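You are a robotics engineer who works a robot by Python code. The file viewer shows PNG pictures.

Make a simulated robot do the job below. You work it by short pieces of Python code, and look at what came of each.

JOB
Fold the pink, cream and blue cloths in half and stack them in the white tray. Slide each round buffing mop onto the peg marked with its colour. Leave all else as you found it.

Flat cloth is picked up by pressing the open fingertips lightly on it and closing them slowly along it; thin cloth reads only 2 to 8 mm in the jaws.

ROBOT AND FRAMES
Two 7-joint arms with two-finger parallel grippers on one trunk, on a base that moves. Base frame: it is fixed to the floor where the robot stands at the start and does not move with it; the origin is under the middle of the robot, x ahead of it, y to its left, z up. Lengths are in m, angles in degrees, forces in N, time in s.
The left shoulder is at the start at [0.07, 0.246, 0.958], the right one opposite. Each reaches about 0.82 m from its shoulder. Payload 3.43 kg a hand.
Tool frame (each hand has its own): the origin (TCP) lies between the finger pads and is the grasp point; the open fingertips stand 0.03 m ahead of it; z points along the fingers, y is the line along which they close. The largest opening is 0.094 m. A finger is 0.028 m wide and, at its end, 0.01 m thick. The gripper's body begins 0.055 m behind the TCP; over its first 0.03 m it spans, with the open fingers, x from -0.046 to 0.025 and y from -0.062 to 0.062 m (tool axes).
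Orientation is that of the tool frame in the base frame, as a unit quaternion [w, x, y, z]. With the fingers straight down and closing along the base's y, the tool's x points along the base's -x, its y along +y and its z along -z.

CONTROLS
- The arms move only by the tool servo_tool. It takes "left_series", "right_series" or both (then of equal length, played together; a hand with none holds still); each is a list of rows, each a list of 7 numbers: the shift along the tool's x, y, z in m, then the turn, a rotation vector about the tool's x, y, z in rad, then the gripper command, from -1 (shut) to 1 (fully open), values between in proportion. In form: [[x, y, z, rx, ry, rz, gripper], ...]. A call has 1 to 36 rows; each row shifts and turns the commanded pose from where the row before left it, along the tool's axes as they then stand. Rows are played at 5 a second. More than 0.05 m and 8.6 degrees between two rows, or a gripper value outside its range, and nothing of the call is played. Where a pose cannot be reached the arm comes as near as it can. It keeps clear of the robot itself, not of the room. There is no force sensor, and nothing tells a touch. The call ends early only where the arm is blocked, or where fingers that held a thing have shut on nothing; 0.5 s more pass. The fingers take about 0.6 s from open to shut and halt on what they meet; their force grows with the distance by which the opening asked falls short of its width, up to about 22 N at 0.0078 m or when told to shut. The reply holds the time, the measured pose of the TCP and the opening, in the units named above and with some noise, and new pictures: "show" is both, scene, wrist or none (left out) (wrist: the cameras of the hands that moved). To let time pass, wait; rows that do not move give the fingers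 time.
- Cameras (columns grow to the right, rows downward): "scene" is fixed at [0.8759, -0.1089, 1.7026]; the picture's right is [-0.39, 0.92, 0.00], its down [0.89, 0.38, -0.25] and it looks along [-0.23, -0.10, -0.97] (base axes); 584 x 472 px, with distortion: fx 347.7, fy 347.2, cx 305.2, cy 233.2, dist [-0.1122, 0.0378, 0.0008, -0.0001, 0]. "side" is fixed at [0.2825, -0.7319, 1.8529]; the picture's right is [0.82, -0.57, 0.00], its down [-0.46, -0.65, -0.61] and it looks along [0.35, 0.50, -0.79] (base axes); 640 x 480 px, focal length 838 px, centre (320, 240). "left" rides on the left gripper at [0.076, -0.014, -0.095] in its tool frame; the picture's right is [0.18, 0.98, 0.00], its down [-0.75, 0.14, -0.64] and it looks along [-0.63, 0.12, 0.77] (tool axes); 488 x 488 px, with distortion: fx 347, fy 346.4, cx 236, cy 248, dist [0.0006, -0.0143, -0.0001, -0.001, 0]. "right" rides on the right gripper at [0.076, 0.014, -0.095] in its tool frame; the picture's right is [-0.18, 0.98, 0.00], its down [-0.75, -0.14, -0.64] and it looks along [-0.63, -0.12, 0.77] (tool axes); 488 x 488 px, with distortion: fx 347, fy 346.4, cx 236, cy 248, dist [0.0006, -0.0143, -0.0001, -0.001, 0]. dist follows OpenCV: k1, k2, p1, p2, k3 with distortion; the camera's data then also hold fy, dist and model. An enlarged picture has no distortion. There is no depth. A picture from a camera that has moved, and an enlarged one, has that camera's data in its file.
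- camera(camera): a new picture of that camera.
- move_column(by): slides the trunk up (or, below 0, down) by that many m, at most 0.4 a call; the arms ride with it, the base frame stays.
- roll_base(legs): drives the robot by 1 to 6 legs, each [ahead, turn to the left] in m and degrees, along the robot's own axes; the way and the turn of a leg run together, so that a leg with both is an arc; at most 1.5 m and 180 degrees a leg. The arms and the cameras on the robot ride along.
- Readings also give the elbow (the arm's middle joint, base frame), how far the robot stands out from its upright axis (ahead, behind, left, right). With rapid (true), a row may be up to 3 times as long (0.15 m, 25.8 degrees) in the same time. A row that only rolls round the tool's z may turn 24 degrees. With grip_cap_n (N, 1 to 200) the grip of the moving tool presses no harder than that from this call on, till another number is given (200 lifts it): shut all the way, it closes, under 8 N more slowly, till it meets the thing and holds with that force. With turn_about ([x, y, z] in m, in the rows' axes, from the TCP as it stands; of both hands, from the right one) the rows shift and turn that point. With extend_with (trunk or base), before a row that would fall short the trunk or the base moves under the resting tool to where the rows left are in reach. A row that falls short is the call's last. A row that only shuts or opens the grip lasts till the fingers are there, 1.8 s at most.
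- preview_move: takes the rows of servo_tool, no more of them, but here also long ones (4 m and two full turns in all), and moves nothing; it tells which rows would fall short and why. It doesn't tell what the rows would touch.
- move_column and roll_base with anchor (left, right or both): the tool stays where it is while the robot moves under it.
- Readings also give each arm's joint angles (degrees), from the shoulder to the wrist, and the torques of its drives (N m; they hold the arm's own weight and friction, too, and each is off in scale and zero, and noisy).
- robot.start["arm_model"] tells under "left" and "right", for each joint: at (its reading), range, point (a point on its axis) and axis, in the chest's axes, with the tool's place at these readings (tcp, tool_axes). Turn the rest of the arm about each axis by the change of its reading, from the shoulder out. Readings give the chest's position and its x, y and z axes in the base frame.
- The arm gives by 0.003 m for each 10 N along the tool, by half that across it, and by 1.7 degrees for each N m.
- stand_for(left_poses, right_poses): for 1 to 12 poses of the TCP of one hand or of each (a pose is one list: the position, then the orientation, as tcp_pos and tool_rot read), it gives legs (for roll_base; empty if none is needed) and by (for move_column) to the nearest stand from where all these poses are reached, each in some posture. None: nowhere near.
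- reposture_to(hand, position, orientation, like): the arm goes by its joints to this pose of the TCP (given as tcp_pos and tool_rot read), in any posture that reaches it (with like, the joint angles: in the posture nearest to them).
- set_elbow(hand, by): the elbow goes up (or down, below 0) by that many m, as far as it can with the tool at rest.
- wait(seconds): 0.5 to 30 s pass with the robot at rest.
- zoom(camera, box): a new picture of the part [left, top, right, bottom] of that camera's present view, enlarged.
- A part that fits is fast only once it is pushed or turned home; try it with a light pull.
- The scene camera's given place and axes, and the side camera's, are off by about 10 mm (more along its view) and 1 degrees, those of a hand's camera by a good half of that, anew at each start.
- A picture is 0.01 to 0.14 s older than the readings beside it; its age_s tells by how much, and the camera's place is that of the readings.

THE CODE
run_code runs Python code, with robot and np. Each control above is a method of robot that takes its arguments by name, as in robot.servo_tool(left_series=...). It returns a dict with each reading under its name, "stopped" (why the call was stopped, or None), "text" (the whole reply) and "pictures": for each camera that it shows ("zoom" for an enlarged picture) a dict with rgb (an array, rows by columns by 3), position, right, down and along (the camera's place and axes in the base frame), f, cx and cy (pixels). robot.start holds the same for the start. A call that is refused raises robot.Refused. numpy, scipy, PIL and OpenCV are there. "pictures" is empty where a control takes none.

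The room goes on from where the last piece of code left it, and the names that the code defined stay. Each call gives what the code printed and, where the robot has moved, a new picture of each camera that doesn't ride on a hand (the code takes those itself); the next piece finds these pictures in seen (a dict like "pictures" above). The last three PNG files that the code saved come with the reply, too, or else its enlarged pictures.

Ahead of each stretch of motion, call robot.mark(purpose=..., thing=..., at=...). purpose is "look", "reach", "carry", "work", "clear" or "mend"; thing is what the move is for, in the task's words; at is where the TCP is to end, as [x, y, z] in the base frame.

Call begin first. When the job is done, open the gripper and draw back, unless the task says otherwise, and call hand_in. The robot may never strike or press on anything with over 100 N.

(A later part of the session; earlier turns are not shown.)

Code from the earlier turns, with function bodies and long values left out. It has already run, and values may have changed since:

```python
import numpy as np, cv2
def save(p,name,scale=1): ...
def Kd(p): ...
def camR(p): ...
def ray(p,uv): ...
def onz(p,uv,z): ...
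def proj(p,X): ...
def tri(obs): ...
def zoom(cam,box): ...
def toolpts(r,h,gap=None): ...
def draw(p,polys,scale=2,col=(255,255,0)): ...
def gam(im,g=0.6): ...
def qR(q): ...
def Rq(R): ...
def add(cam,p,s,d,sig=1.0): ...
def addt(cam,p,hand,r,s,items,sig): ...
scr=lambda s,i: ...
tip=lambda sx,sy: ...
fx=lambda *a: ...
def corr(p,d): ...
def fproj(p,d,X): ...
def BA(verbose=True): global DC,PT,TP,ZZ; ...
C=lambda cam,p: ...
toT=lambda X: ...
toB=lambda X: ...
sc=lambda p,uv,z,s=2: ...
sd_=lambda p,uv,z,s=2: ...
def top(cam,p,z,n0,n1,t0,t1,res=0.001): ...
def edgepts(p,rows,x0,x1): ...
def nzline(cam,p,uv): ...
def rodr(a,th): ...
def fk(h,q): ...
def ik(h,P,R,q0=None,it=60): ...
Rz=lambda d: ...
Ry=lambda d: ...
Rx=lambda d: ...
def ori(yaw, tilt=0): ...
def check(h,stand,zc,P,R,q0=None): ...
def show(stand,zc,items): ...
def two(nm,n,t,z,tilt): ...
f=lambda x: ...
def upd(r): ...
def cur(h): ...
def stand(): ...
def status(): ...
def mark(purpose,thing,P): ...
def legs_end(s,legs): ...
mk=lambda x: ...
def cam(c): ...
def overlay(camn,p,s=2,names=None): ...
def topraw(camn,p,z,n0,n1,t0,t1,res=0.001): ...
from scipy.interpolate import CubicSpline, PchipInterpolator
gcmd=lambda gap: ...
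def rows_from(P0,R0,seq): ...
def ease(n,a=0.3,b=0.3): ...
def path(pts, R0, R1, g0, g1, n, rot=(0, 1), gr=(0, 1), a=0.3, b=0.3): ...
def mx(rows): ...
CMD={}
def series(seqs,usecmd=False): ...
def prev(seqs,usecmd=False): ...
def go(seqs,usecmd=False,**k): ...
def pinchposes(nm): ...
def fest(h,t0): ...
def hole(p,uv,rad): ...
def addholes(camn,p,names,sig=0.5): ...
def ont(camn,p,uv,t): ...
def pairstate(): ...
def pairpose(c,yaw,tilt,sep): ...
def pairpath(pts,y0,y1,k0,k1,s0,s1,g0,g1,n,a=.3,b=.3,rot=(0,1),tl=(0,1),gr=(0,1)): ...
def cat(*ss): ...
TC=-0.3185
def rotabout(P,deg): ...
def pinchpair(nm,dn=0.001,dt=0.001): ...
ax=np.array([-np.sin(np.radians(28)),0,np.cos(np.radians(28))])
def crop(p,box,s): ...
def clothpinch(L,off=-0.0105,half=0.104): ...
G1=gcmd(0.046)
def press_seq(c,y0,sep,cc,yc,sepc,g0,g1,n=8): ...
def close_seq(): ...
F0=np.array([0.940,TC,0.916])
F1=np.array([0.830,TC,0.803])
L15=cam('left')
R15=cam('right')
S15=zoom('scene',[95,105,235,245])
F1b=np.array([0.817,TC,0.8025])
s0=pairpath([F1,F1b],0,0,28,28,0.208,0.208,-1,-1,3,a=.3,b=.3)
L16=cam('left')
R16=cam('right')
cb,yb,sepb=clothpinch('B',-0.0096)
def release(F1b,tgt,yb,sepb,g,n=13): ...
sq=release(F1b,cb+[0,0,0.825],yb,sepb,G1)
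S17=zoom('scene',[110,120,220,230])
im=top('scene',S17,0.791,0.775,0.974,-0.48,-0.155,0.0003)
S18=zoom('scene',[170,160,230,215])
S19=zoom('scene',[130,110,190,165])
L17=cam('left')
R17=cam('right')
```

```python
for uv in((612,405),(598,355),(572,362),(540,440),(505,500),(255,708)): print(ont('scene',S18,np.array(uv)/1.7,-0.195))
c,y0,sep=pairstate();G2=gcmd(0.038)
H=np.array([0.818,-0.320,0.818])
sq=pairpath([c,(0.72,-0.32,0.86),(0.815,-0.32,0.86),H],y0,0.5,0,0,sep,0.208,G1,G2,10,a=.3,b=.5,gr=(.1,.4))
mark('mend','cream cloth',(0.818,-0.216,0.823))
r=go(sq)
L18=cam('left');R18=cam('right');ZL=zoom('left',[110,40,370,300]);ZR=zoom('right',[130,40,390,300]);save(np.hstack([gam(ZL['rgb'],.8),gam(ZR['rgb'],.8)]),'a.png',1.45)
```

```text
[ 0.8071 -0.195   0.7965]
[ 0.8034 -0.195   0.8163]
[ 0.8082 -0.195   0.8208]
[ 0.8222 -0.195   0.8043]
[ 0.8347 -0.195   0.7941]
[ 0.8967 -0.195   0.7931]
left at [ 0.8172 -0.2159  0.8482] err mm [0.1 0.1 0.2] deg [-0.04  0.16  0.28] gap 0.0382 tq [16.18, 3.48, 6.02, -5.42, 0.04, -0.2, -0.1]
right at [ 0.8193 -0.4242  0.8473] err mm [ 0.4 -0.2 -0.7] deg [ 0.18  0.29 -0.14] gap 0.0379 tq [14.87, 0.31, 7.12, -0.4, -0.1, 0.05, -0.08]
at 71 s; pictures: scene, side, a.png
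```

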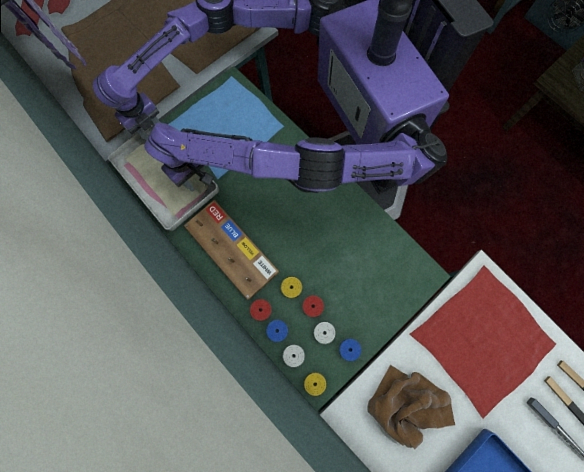

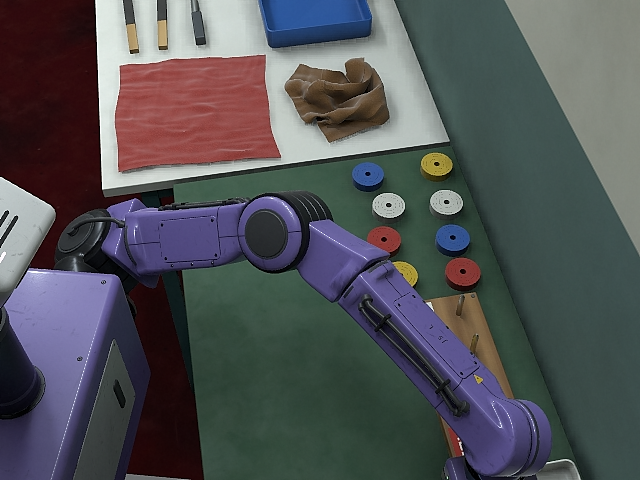

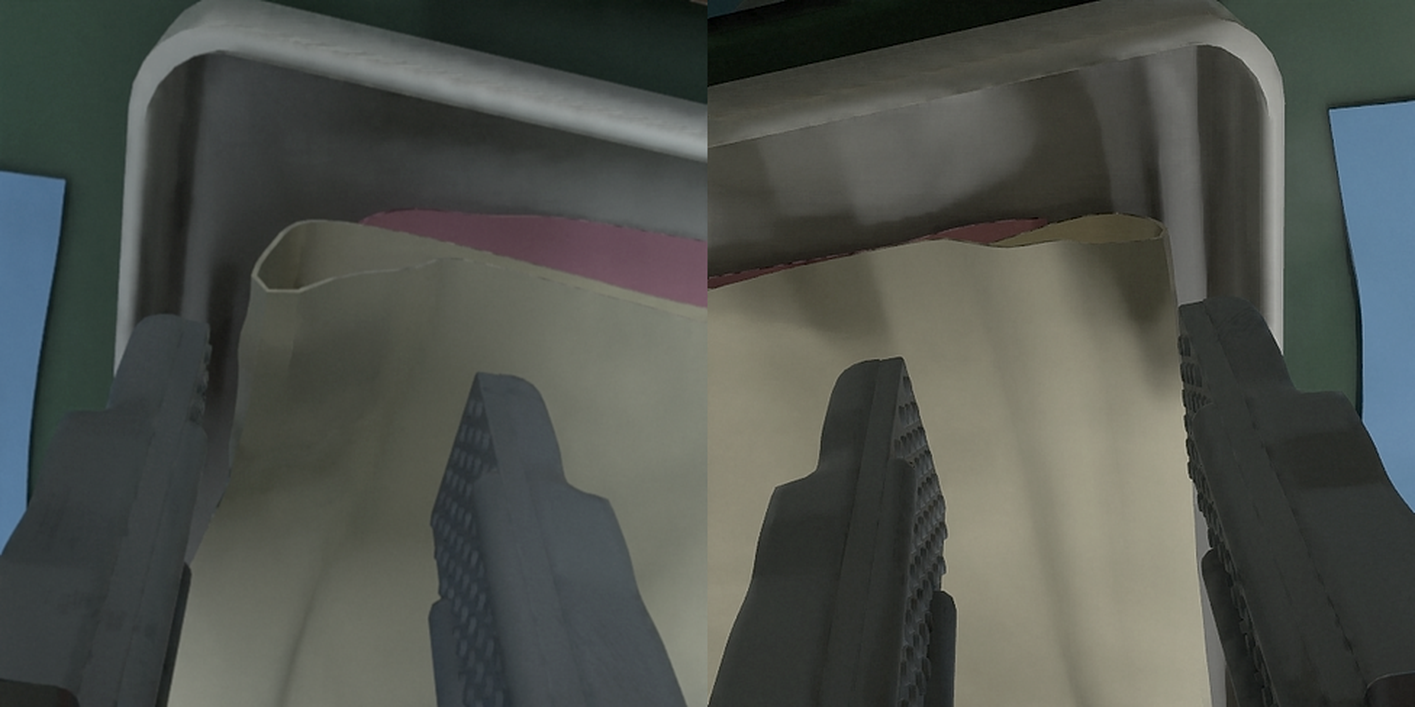

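```python
for u,v in(((252,272),(598,355)),((268,291),(584,352)),((302,290),(570,366)),((297,224),(605,420))):
    X,e=tri([(C('left',ZL),np.array(u)/1.45),(C('scene',S18),np.array(v)/1.7)]);print('L',toT(X),e)
for u,v in(((456,232),(476,279)),((240,240),(368,410))):
    X,e=tri([(C('right',ZR),np.array(u)/1.45),(C('scene',S19),np.array(v)/1.7)]);print('R',toT(X),e)
f=lambda c,p,uv,z:toT(onz(C(c,p),np.array(uv)/1.45,z))
print('rim L',f('left',ZL,(118,280),.808),f('left',ZL,(135,280),.808),'loop back',f('left',ZL,(240,350),.803),f('left',ZL,(232,460),.803),'finger',f('left',ZL,(208,324),.820),f('left',ZL,(135,330),.823))
print('rim R',f('right',ZR,(576,250),.808),f('right',ZR,(560,250),.808),'loop back',f('right',ZR,(466,290),.798),f('right',ZR,(490,500),.798),'finger',f('right',ZR,(473,305),.820),f('right',ZR,(552,312),.823))
```

```text
L [ 0.8041 -0.1892  0.8279] [0.0001375921151892759, 0.0001375921151891737]
L [ 0.8063 -0.1867  0.8377] [0.0004173757035738764, 0.00041737570357410023]
L [ 0.81   -0.1827  0.8448] [0.0003032098337281859, 0.000303209833728457]
L [ 0.8097 -0.1942  0.7948] [0.00032996872331235276, 0.0003299687233123223]
R [ 0.8004 -0.4428  0.8033] [0.0003965790865511266, 0.00039657908655120504]
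R [ 0.8343 -0.4431  0.7907] [0.0008047824272180937, 0.0008047824272179177]
rim L [ 0.7842 -0.2031  0.808 ] [ 0.7867 -0.2025  0.808 ] loop back [ 0.8036 -0.2133  0.803 ] [ 0.8051 -0.2349  0.803 ] finger [ 0.799  -0.2014  0.82  ] [ 0.7894 -0.2029  0.823 ]
rim R [ 0.7846 -0.4387  0.808 ] [ 0.7869 -0.4391  0.808 ] loop back [ 0.7993 -0.431   0.798 ] [ 0.7976 -0.3888  0.798 ] finger [ 0.8013 -0.439   0.82  ] [ 0.7914 -0.4374  0.823 ]
at 71 s; pictures: none, as the robot has not moved
```

```python
PLg=np.array([0.8178,-0.216,0.8228]);PRg=np.array([0.8162,-0.424,0.8222])
sq={}
for h,Pg in(('left',PLg),('right',PRg)):
    P0,R0=CMD[h]
    s=path([P0,(Pg[0],Pg[1],0.84),Pg],R0,R0,G2,G2,5,a=.3,b=.6)
    s+=[(Pg+np.array([d,0,0]),R0,gcmd(g)) for g,d in((0.03,0),(0.024,-0.002),(0.018,-0.004),(0.012,-0.007),(0.005,-0.009),(0,-0.010))]
    s+=[s[-1]]
    sq[h]=s
mark('mend','cream cloth',PLg)
r=go(sq,True)
ZL=zoom('left',[110,40,370,300]);ZR=zoom('right',[130,40,390,300]);save(np.hstack([gam(ZL['rgb'],.8),gam(ZR['rgb'],.8)]),'a.png',1.45)
save(zoom('scene',[110,120,220,230]),'b.png',1.6)
```

```text
left at [ 0.8081 -0.2153  0.8229] err mm [0.3 0.7 0.1] deg [0.12 0.19 0.28] gap 0.0063 tq [16.55, 4.3, 6.31, -4.85, 0.07, -0.2, -0.04]
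right at [ 0.8065 -0.4238  0.8223] err mm [0.3 0.2 0.1] deg [0.32 0.07 0.12] gap 0.0066 tq [14.16, 0.54, 6.91, 0.23, 0.07, -0.07, -0.02]
at 74 s; pictures: scene, side, a.png, b.png
```

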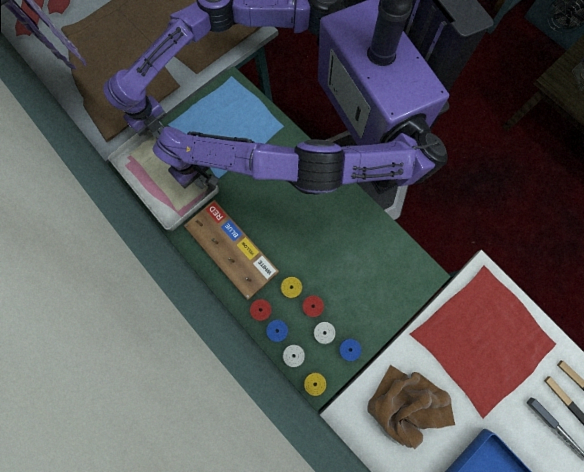

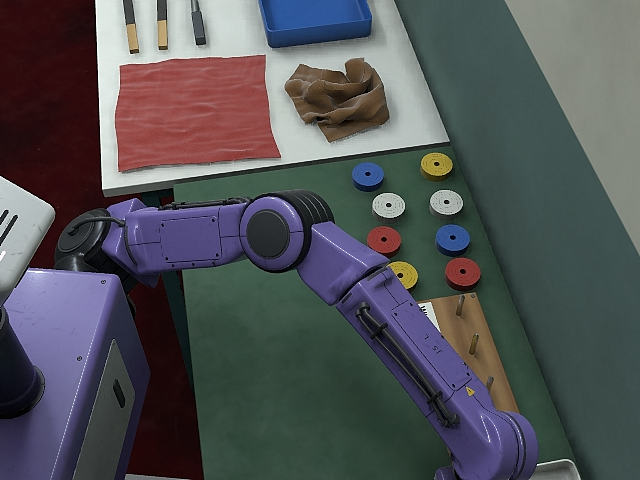

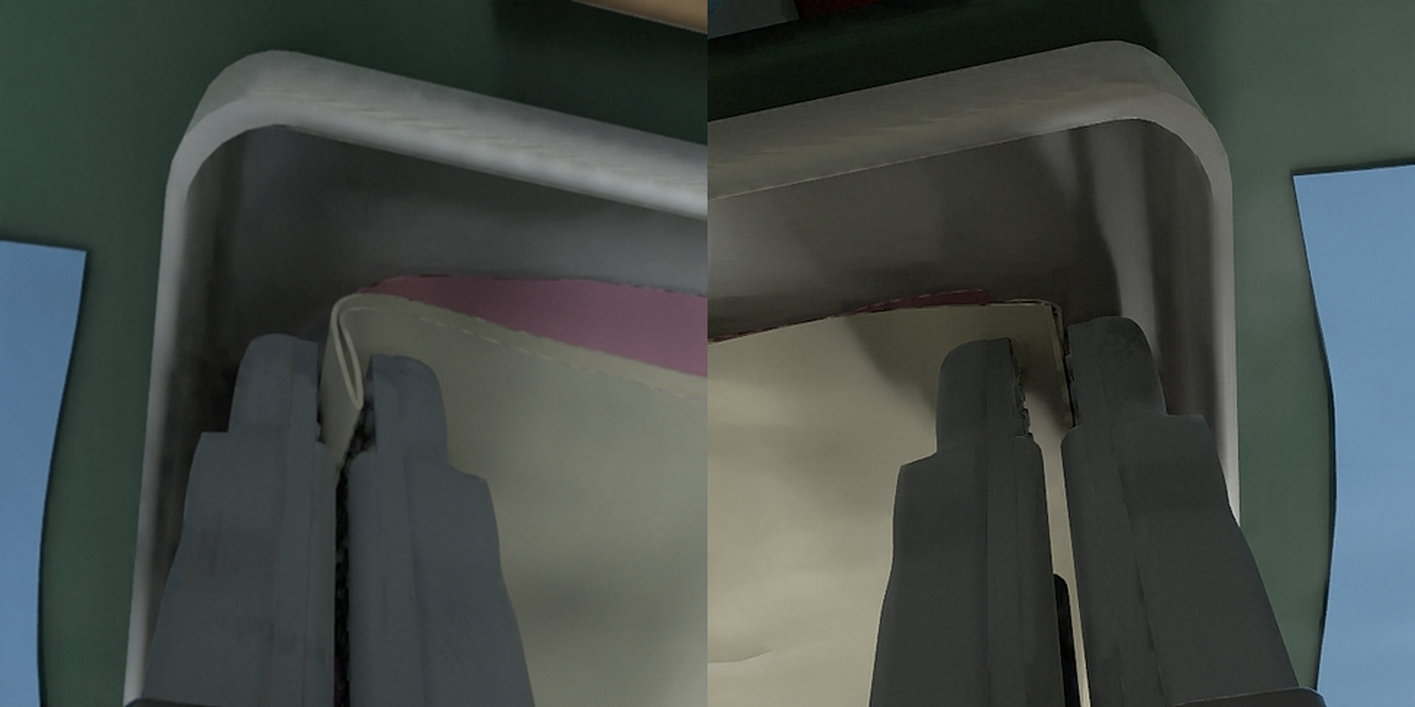

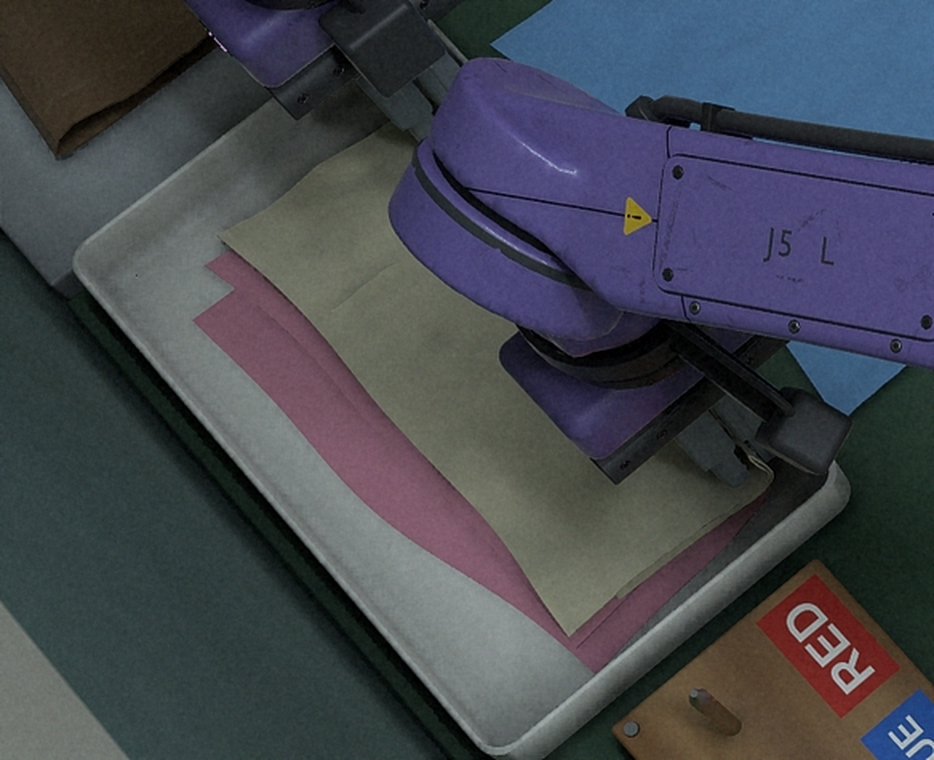

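```python
PLc,PRc=CMD['left'][0],CMD['right'][0];c=(PLc+PRc)/2-[0,0,0.03];y0=np.degrees(np.arctan2(-(PLc-PRc)[0],(PLc-PRc)[1]))
TC=-0.320
F0=np.array([0.940,TC,0.919])
sq=pairpath([c,(0.815,TC,0.84),(0.90,TC,0.935),F0],y0,0,0,30,0.208,0.208,-1,-1,14,a=.3,b=.4,tl=(.2,.9))
mark('mend','cream cloth',(0.807,-0.216,0.828))
r=go(sq,True)
L19=cam('left');R19=cam('right');save(np.hstack([L19['rgb'],R19['rgb']]),'a.png',1.4);save(zoom('scene',[95,105,235,245]),'b.png',1.6)
```

```text
left at [ 0.9254 -0.2152  0.9448] err mm [ 0.4  0.8 -0.2] deg [ 0.31  0.04 -0.07] gap 0.0022 tq [16.55, 3.94, 3.23, -6.35, -0.19, -0.16, -0.14]
right at [ 0.9256 -0.4233  0.9438] err mm [ 0.6  0.7 -1.2] deg [ 0.    0.24 -0.05] gap 0.0018 tq [16.16, 0.21, 6.16, 0.56, -0.04, 0.21, -0.1]
at 78 s; pictures: scene, side, a.png, b.png
```

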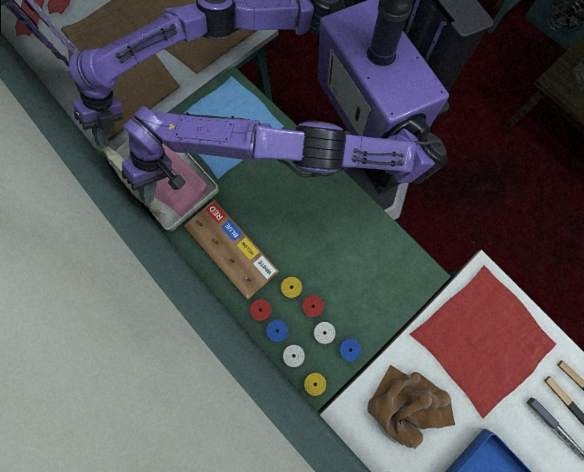

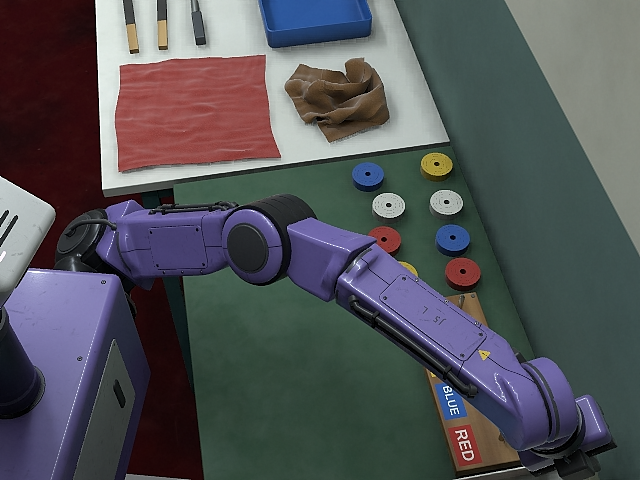

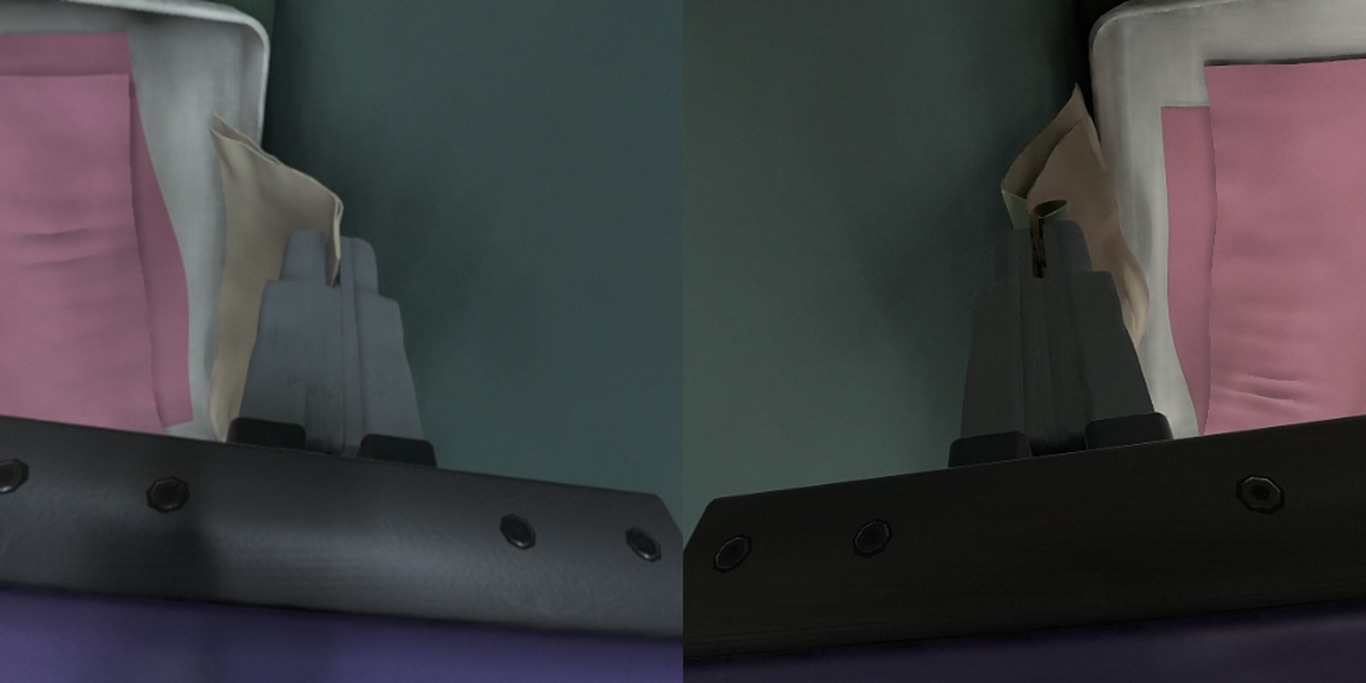

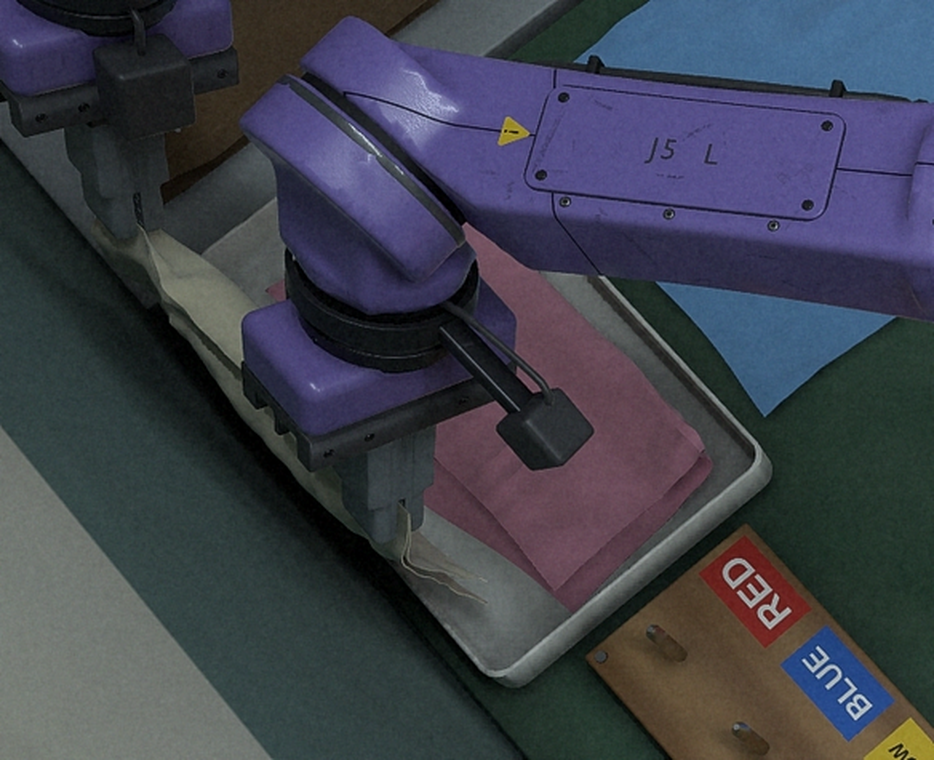

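```python
R20=cam('right');L20=cam('left');ZR=zoom('right',[170,20,400,250]);ZL=zoom('left',[70,20,300,250]);save(np.hstack([gam(ZL['rgb'],.7),gam(ZR['rgb'],.7)]),'a.png',1.45)
for z in (0.79,0.80,0.81,0.82): print(z,toT(onz(C('right',R19),(394/1.4,84/1.4),z)),toT(onz(C('left',L19),(214/1.4,114/1.4),z)))
for c_,p,uv in(('left',L19,(127,33)),('left',L19,(128,75)),('right',R19,(521,66)),('right',R19,(479,108))): print('pink',toT(onz(C(c_,p),np.array(uv)/1.4,0.787)))
save(gam(zoom('scene',[90,120,160,190])['rgb'],.6),'b.png',1.6)
```

```text
0.79 [ 0.9856 -0.4403  0.79  ] [ 0.9539 -0.2089  0.79  ]
0.8 [ 0.981  -0.4427  0.8   ] [ 0.9502 -0.206   0.8   ]
0.81 [ 0.9763 -0.4451  0.81  ] [ 0.9466 -0.203   0.81  ]
0.82 [ 0.9717 -0.4475  0.82  ] [ 0.943 -0.2    0.82 ]
pink [ 0.918  -0.1804  0.787 ]
pink [ 0.9174 -0.1957  0.787 ]
pink [ 0.9288 -0.4425  0.787 ]
pink [ 0.9464 -0.4267  0.787 ]
at 78 s; pictures: a.png, b.png
```

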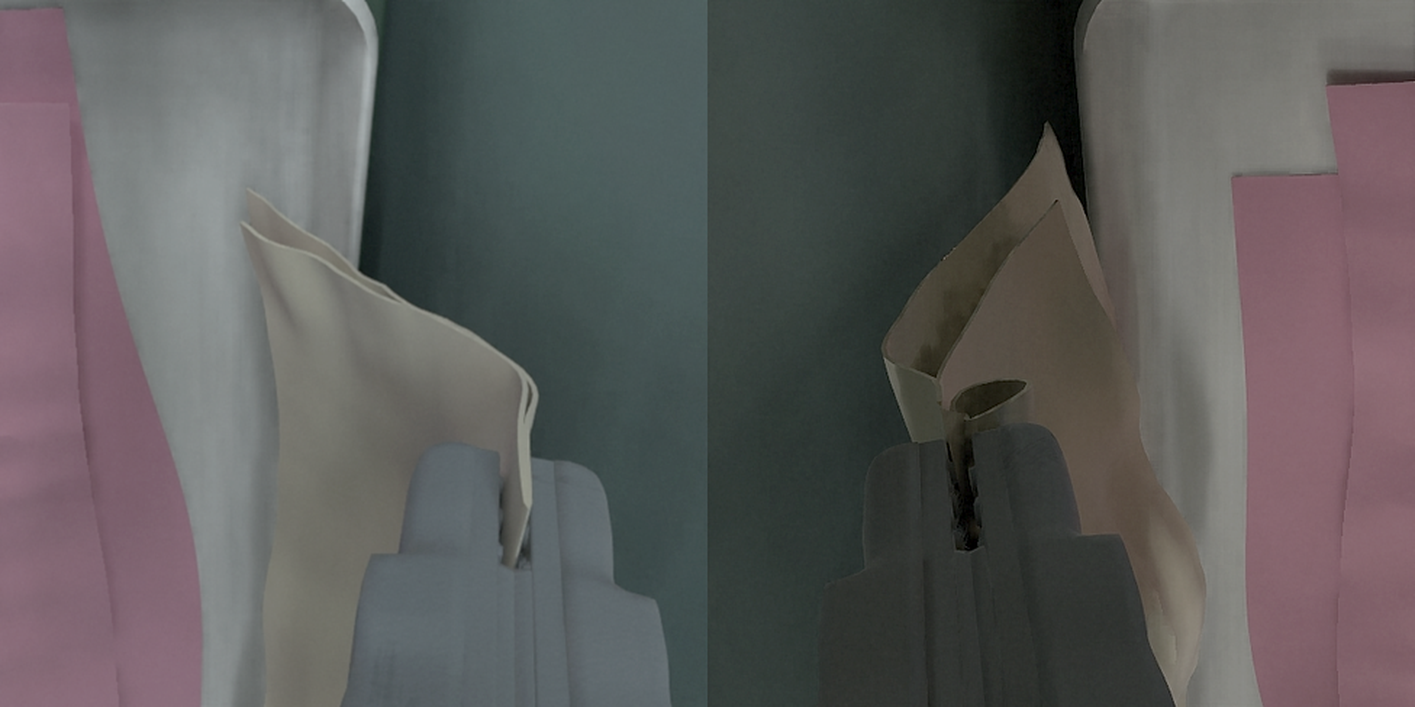

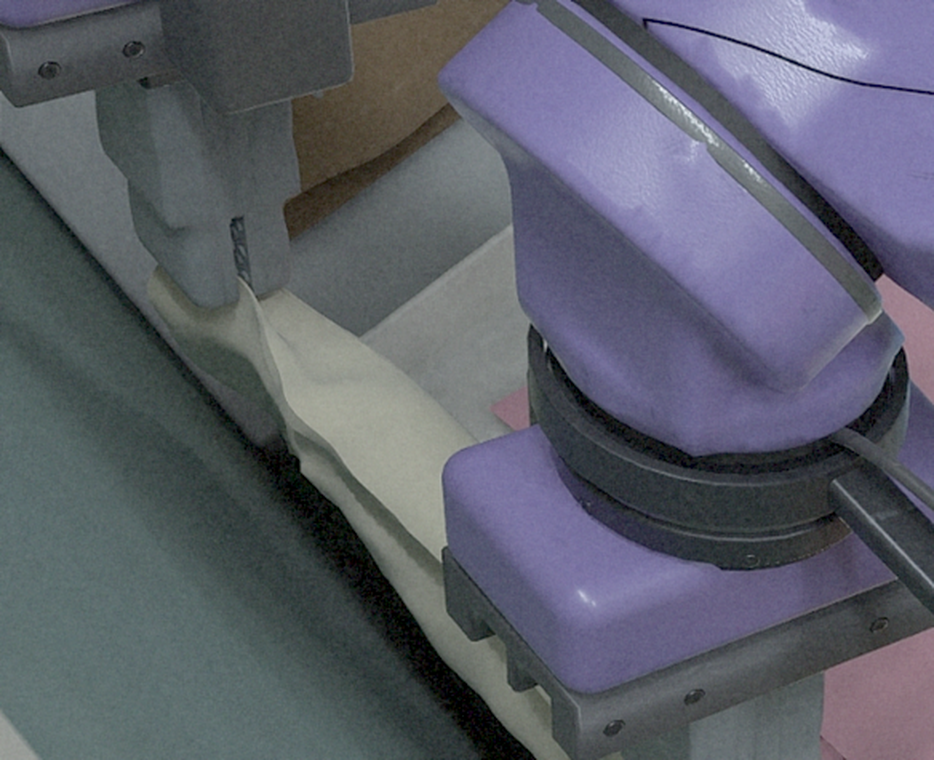

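```python
S20=zoom('scene',[90,120,160,190])
X,e=tri([(C('right',ZR),np.array((1046-707,122))/1.45),(C('scene',S20),np.array((302,472))/1.6)]);print(toT(X),e)
for t in(-0.44,-0.445,-0.45):
  print(t);print(np.array([ont('right',ZR,((u-707)/1.45,v/1.45),t) for u,v in [(1046,122),(884,350),(938,378),(1057,201),(1027,383),(955,405),(962,520)]]))
print(np.array([ont('left',ZL,(u/1.45,v/1.45),-0.197) for u,v in [(247,188),(242,224),(530,385),(528,510)]]))
Z=zoom('right',[210,110,300,200]);save(gam(Z['rgb'],.5),'a.png',2)
```

```text
[ 0.9746 -0.4465  0.8132] [0.0005231475737899908, 0.0005231475737897317]
-0.44
[[ 0.9881 -0.44    0.7855]
 [ 0.9627 -0.44    0.9012]
 [ 0.9496 -0.44    0.9091]
 [ 0.9624 -0.44    0.8395]
 [ 0.9365 -0.44    0.9094]
 [ 0.9434 -0.44    0.9161]
 [ 0.9298 -0.44    0.9408]]
-0.445
[[ 0.9783 -0.445   0.8065]
 [ 0.9551 -0.445   0.912 ]
 [ 0.9432 -0.445   0.9191]
 [ 0.9549 -0.445   0.8557]
 [ 0.9313 -0.445   0.9194]
 [ 0.9375 -0.445   0.9256]
 [ 0.9251 -0.445   0.9481]]
-0.45
[[ 0.9685 -0.45    0.8275]
 [ 0.9476 -0.45    0.9227]
 [ 0.9368 -0.45    0.9292]
 [ 0.9473 -0.45    0.872 ]
 [ 0.9261 -0.45    0.9295]
 [ 0.9317 -0.45    0.935 ]
 [ 0.9205 -0.45    0.9553]]
[[ 0.9383 -0.197   0.8284]
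 [ 0.931  -0.197   0.8472]
 [ 0.9504 -0.197   0.9085]
 [ 0.9327 -0.197   0.9381]]
at 78 s; pictures: a.png
```

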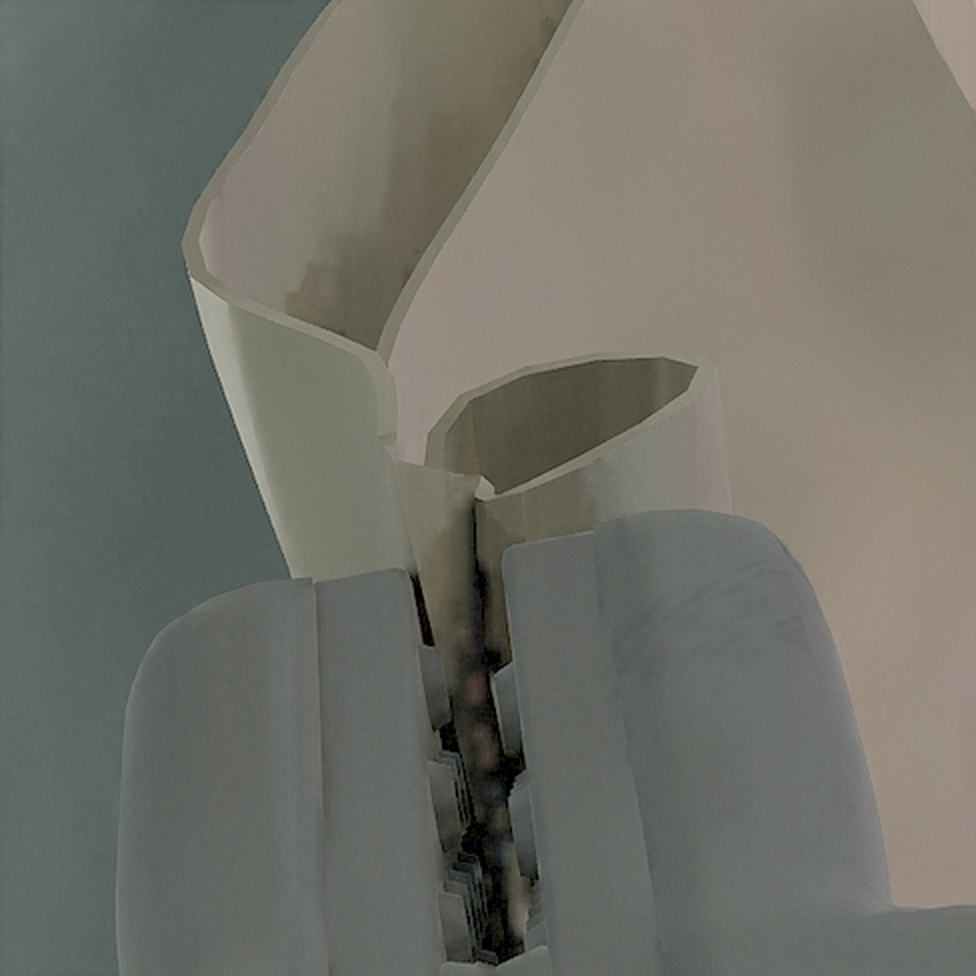

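```python
Fm=np.array([0.895,TC,0.862])
sq=pairpath([F0,(0.922,TC,0.915),(0.918,TC,0.885),Fm],0,0,30,30,0.208,0.208,-1,-1,8,a=.3,b=.3)
r=go(sq,True)
L21=cam('left');R21=cam('right');ZR=zoom('right',[120,20,400,300]);ZL=zoom('left',[70,20,350,300]);save(np.hstack([gam(ZL['rgb'],.7),gam(ZR['rgb'],.7)]),'a.png',1.45);S21=zoom('scene',[95,105,235,245]);save(S21,'b.png',1.6)
```

```text
left at [ 0.8806 -0.2157  0.8879] err mm [ 0.6  0.3 -0.1] deg [ 0.28  0.2  -0.07] gap 0.0022 tq [16.11, 4.81, 4.32, -6.21, -0.24, -0.17, -0.08]
right at [ 0.8808 -0.4239  0.8873] err mm [ 0.8  0.1 -0.7] deg [-0.15  0.21 -0.09] gap 0.0018 tq [14.83, 0.68, 8.33, 0.83, -0.13, 0.21, -0.01]
at 80 s; pictures: scene, side, a.png, b.png
```

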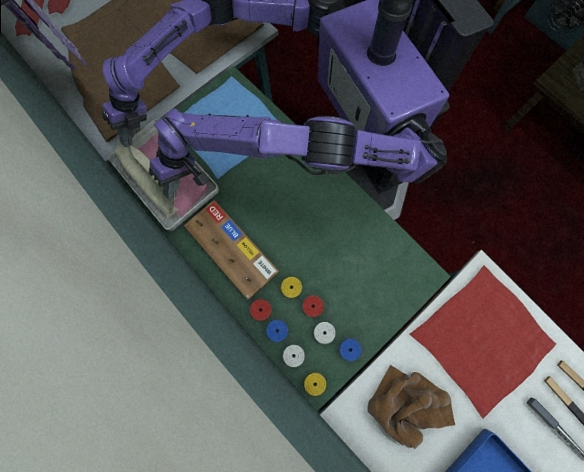

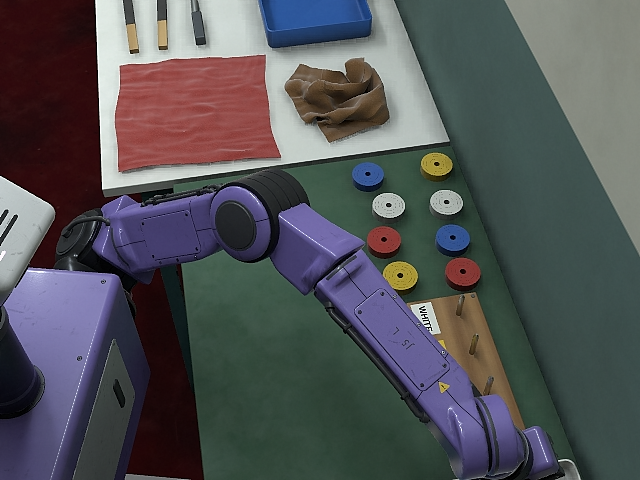

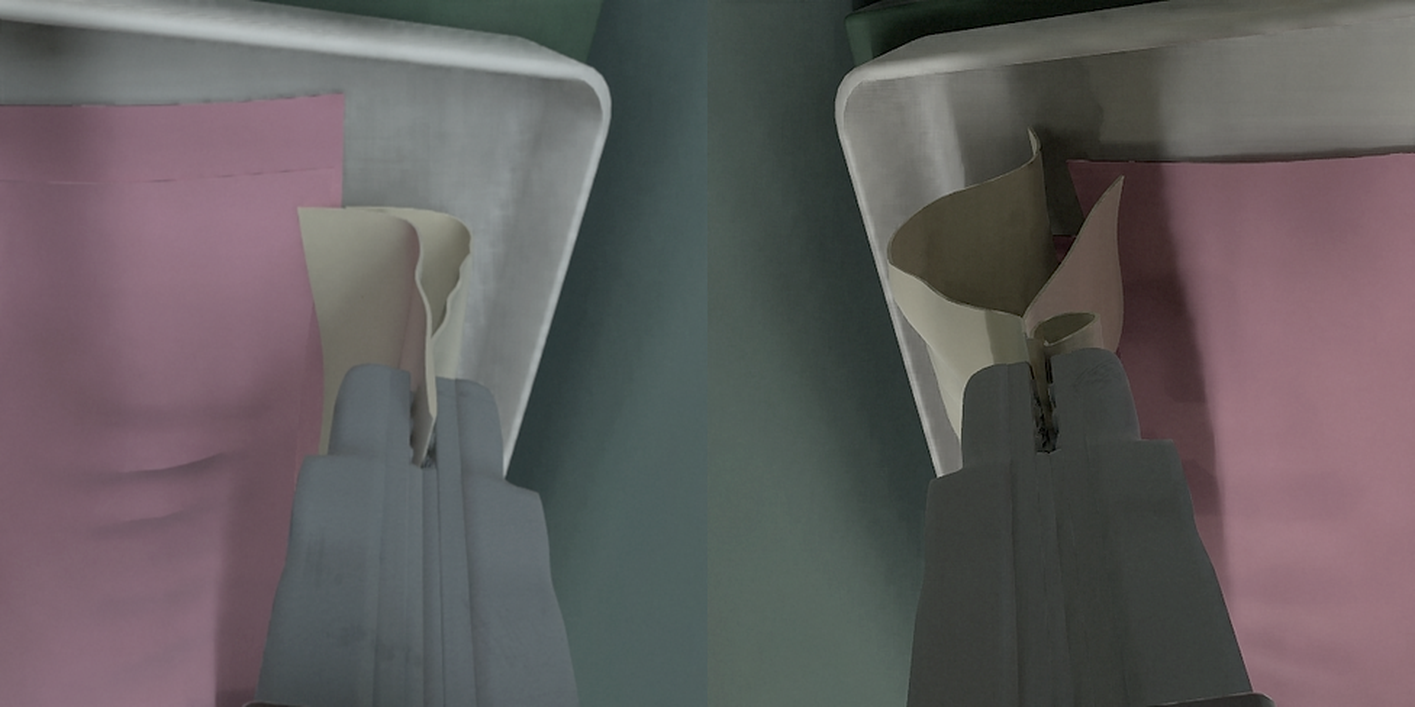

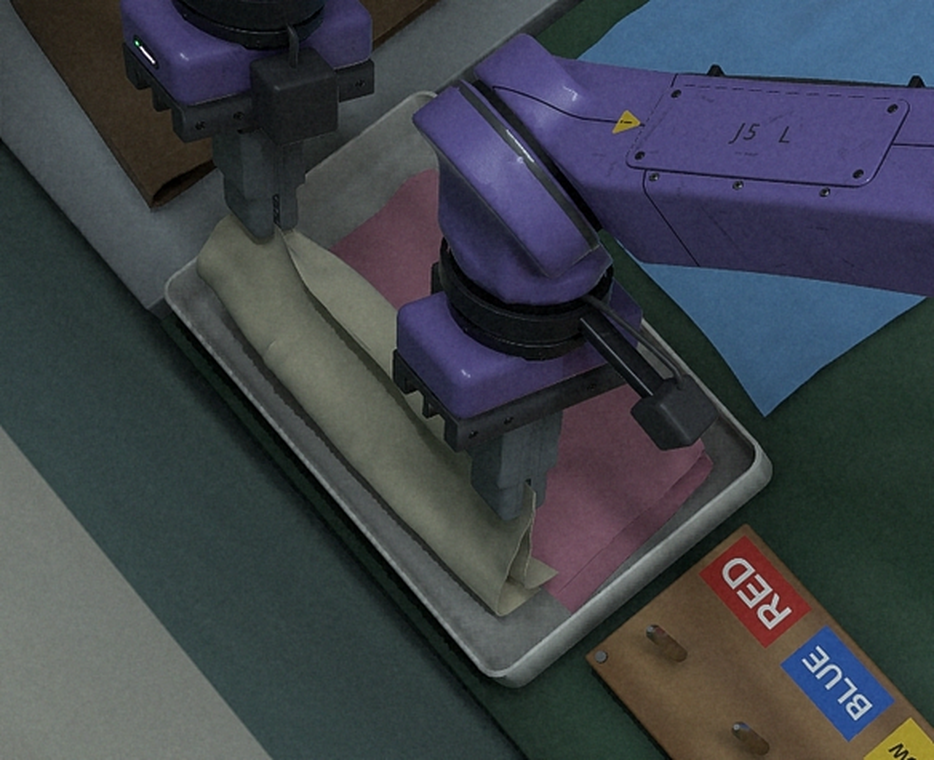

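```python
for z in(0.789,0.795,0.80,0.81): print(z,'R near',f('right',ZR,(416,177),z),'R far',f('right',ZR,(322,127),z),'L near',f('left',ZL,(299,208),z))
print(sc(S21,(556,574),0.789,1.6))
for pts in([(322,127),(327,165),(240,195),(182,250),(215,288),(315,315)],[(416,177),(370,240),(320,315)]):
    Q=np.array([ont('right',ZR,np.array(u)/1.45,-0.446) for u in pts]);print(Q,np.linalg.norm(np.diff(Q,axis=0),axis=1).sum())
```

```text
0.789 R near [ 0.9141 -0.4401  0.789 ] R far [ 0.9347 -0.4511  0.789 ] L near [ 0.9088 -0.2024  0.789 ]
0.795 R near [ 0.9114 -0.442   0.795 ] R far [ 0.9312 -0.4526  0.795 ] L near [ 0.9059 -0.2002  0.795 ]
0.8 R near [ 0.9091 -0.4436  0.8   ] R far [ 0.9283 -0.4539  0.8   ] L near [ 0.9035 -0.1985  0.8   ]
0.81 R near [ 0.9045 -0.4468  0.81  ] R far [ 0.9225 -0.4565  0.81  ] L near [ 0.8988 -0.1949  0.81  ]
[ 0.9094 -0.203   0.789 ]
[[ 0.946  -0.446   0.7694]
 [ 0.9299 -0.446   0.7977]
 [ 0.9417 -0.446   0.814 ]
 [ 0.9371 -0.446   0.8418]
 [ 0.9197 -0.446   0.8569]
 [ 0.897  -0.446   0.8647]] 0.1279849666831042
[[ 0.9056 -0.446   0.8075]
 [ 0.9011 -0.446   0.8375]
 [ 0.8962 -0.446   0.8646]] 0.05794101366879965
at 80 s; pictures: none, as the robot has not moved
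```

```python
F0=np.array([0.955,TC,0.922])
sq=pairpath([Fm,(0.905,TC,0.90),(0.94,TC,0.94),F0],0,0,30,30,0.208,0.208,-1,-1,8,a=.3,b=.5)
r=go(sq,True)
ZR=zoom('right',[120,20,400,300]);ZL=zoom('left',[70,20,350,300]);save(np.hstack([gam(ZL['rgb'],.7),gam(ZR['rgb'],.7)]),'a.png',1.45);S22=zoom('scene',[85,105,225,245]);save(gam(S22['rgb'],.7),'b.png',1.6)
```

```text
left at [ 0.9405 -0.2155  0.9482] err mm [0.5 0.5 0.2] deg [ 0.31  0.04 -0.07] gap 0.0022 tq [16.87, 3.7, 2.73, -6.29, -0.24, -0.1, -0.13]
right at [ 0.9404 -0.4238  0.9473] err mm [ 0.4  0.2 -0.7] deg [-0.09  0.3  -0.07] gap 0.0018 tq [16.03, 0.21, 4.88, 0.69, -0.06, 0.38, -0.08]
at 82 s; pictures: scene, side, a.png, b.png
```

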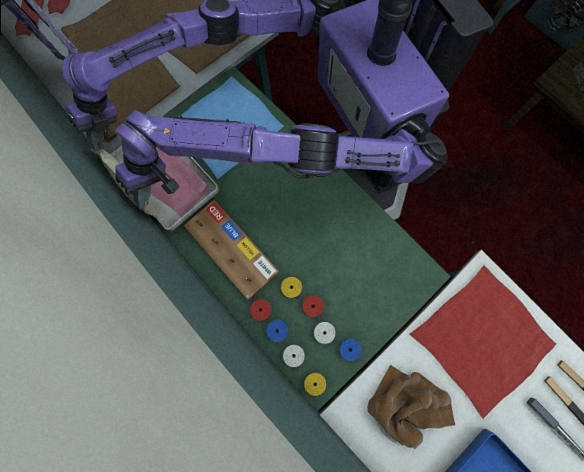

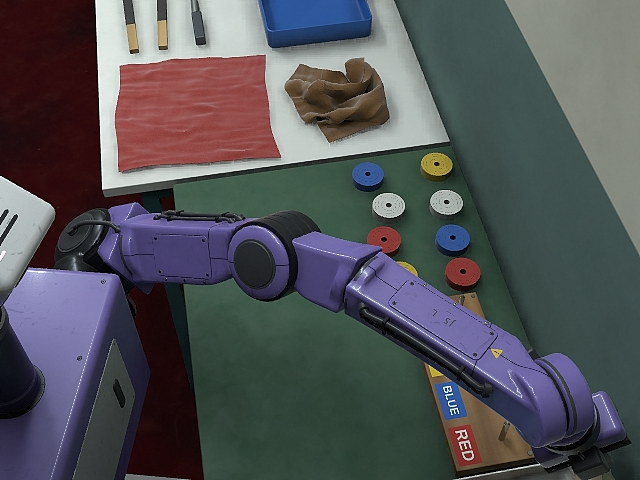

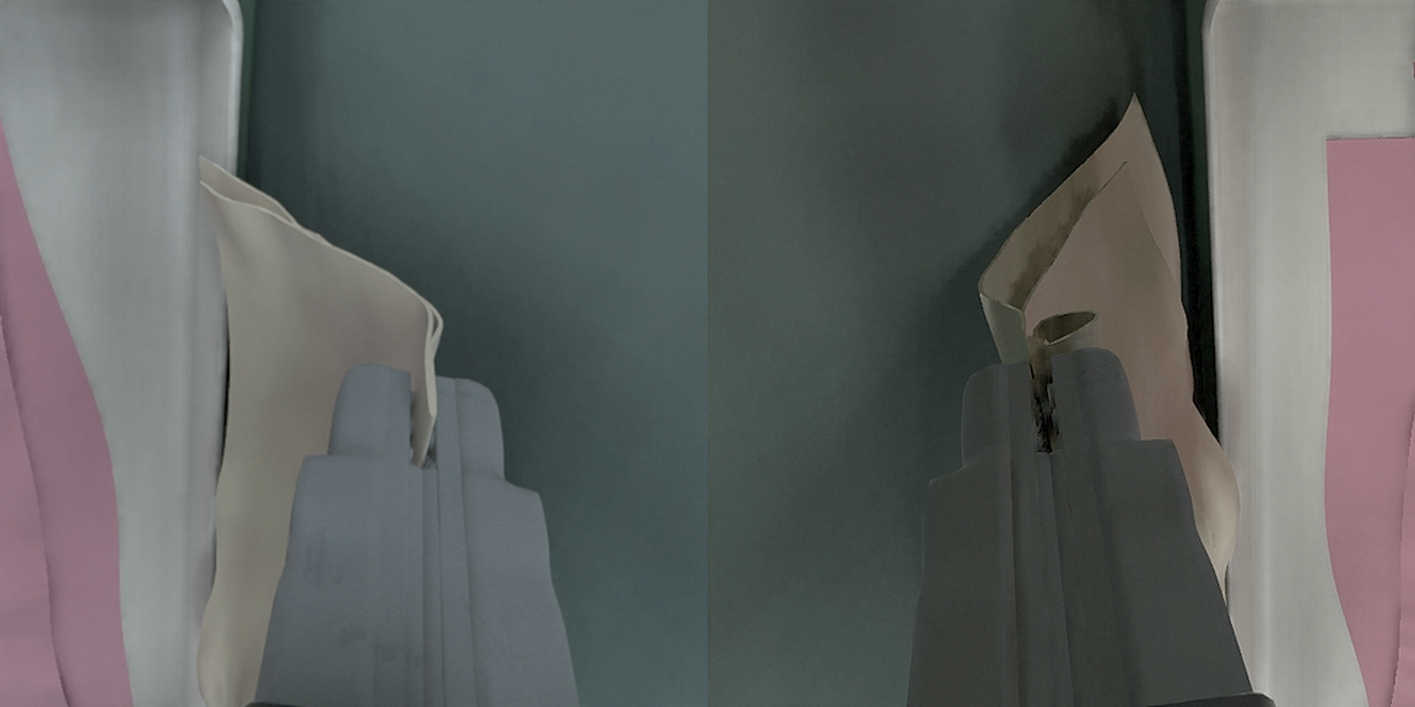

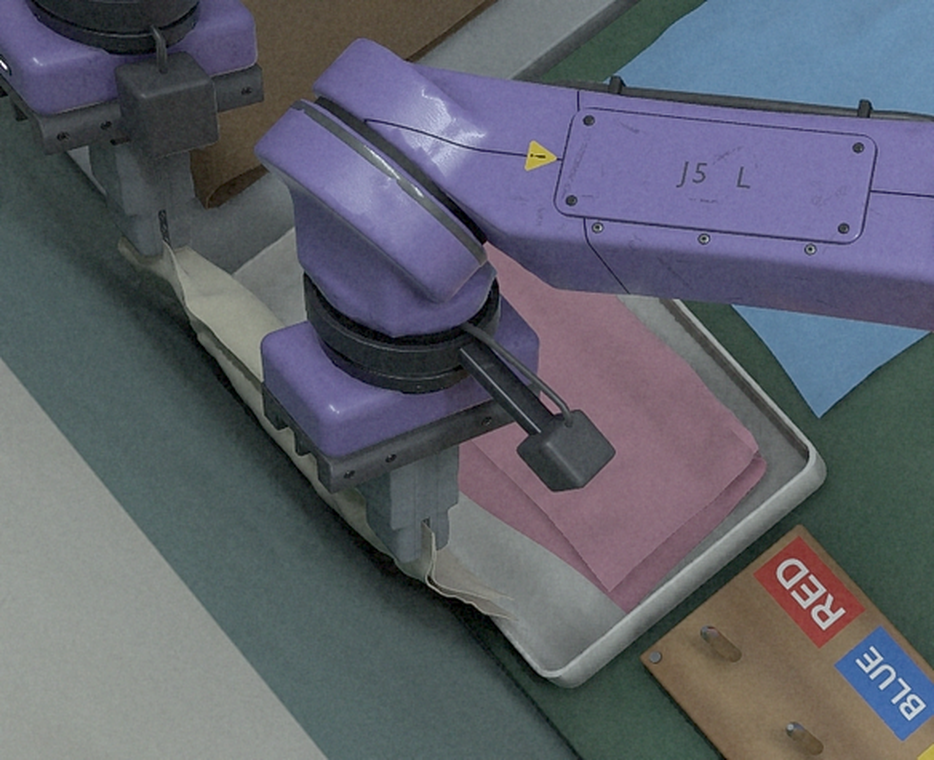

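```python
def laypath(W,tilt,n,sep=0.208,a=.2,b=.3):
    W=np.array(W,float) # rows: nL,nR,z
    cN=W[:,:2].mean(1);L=np.r_[0,np.cumsum(np.hypot(np.diff(cN),np.diff(W[:,2])))];L/=L[-1];I=PchipInterpolator(L,W)
    sq={'left':[],'right':[]}
    for s in ease(n,a,b):
        nl,nr,z=I(min(s,1));o=pairpose(((nl+nr)/2,TC,z),np.degrees(np.arcsin((nr-nl)/sep)),tilt,sep)
        for h in sq: sq[h].append((o[h][0],o[h][1],-1))
    return sq
sq=laypath([(0.955,0.955,0.922),(0.944,0.947,0.903),(0.909,0.924,0.882),(0.866,0.886,0.847),(0.819,0.841,0.803)],30,13)
r=go(sq,True)
ZR=zoom('right',[60,40,380,360]);ZL=zoom('left',[120,40,440,360]);save(np.hstack([gam(ZL['rgb'],.7),gam(ZR['rgb'],.7)]),'a.png',1.45);S23=zoom('scene',[110,120,220,230]);save(gam(S23['rgb'],.7),'b.png',1.6)
```

```text
left at [ 0.8042 -0.2174  0.8291] err mm [0.2 0.8 0.1] deg [ 0.27  0.27 -0.15] gap 0.0022 tq [13.58, 5.77, 3.2, -6.25, -0.16, -0.38, -0.17]
right at [ 0.8267 -0.4252  0.8279] err mm [ 0.6 -0.2 -1.1] deg [-0.07  0.18 -0.08] gap 0.0018 tq [13.0, 0.61, 9.18, 0.55, -0.16, 0.24, -0.06]
at 86 s; pictures: scene, side, a.png, b.png
```

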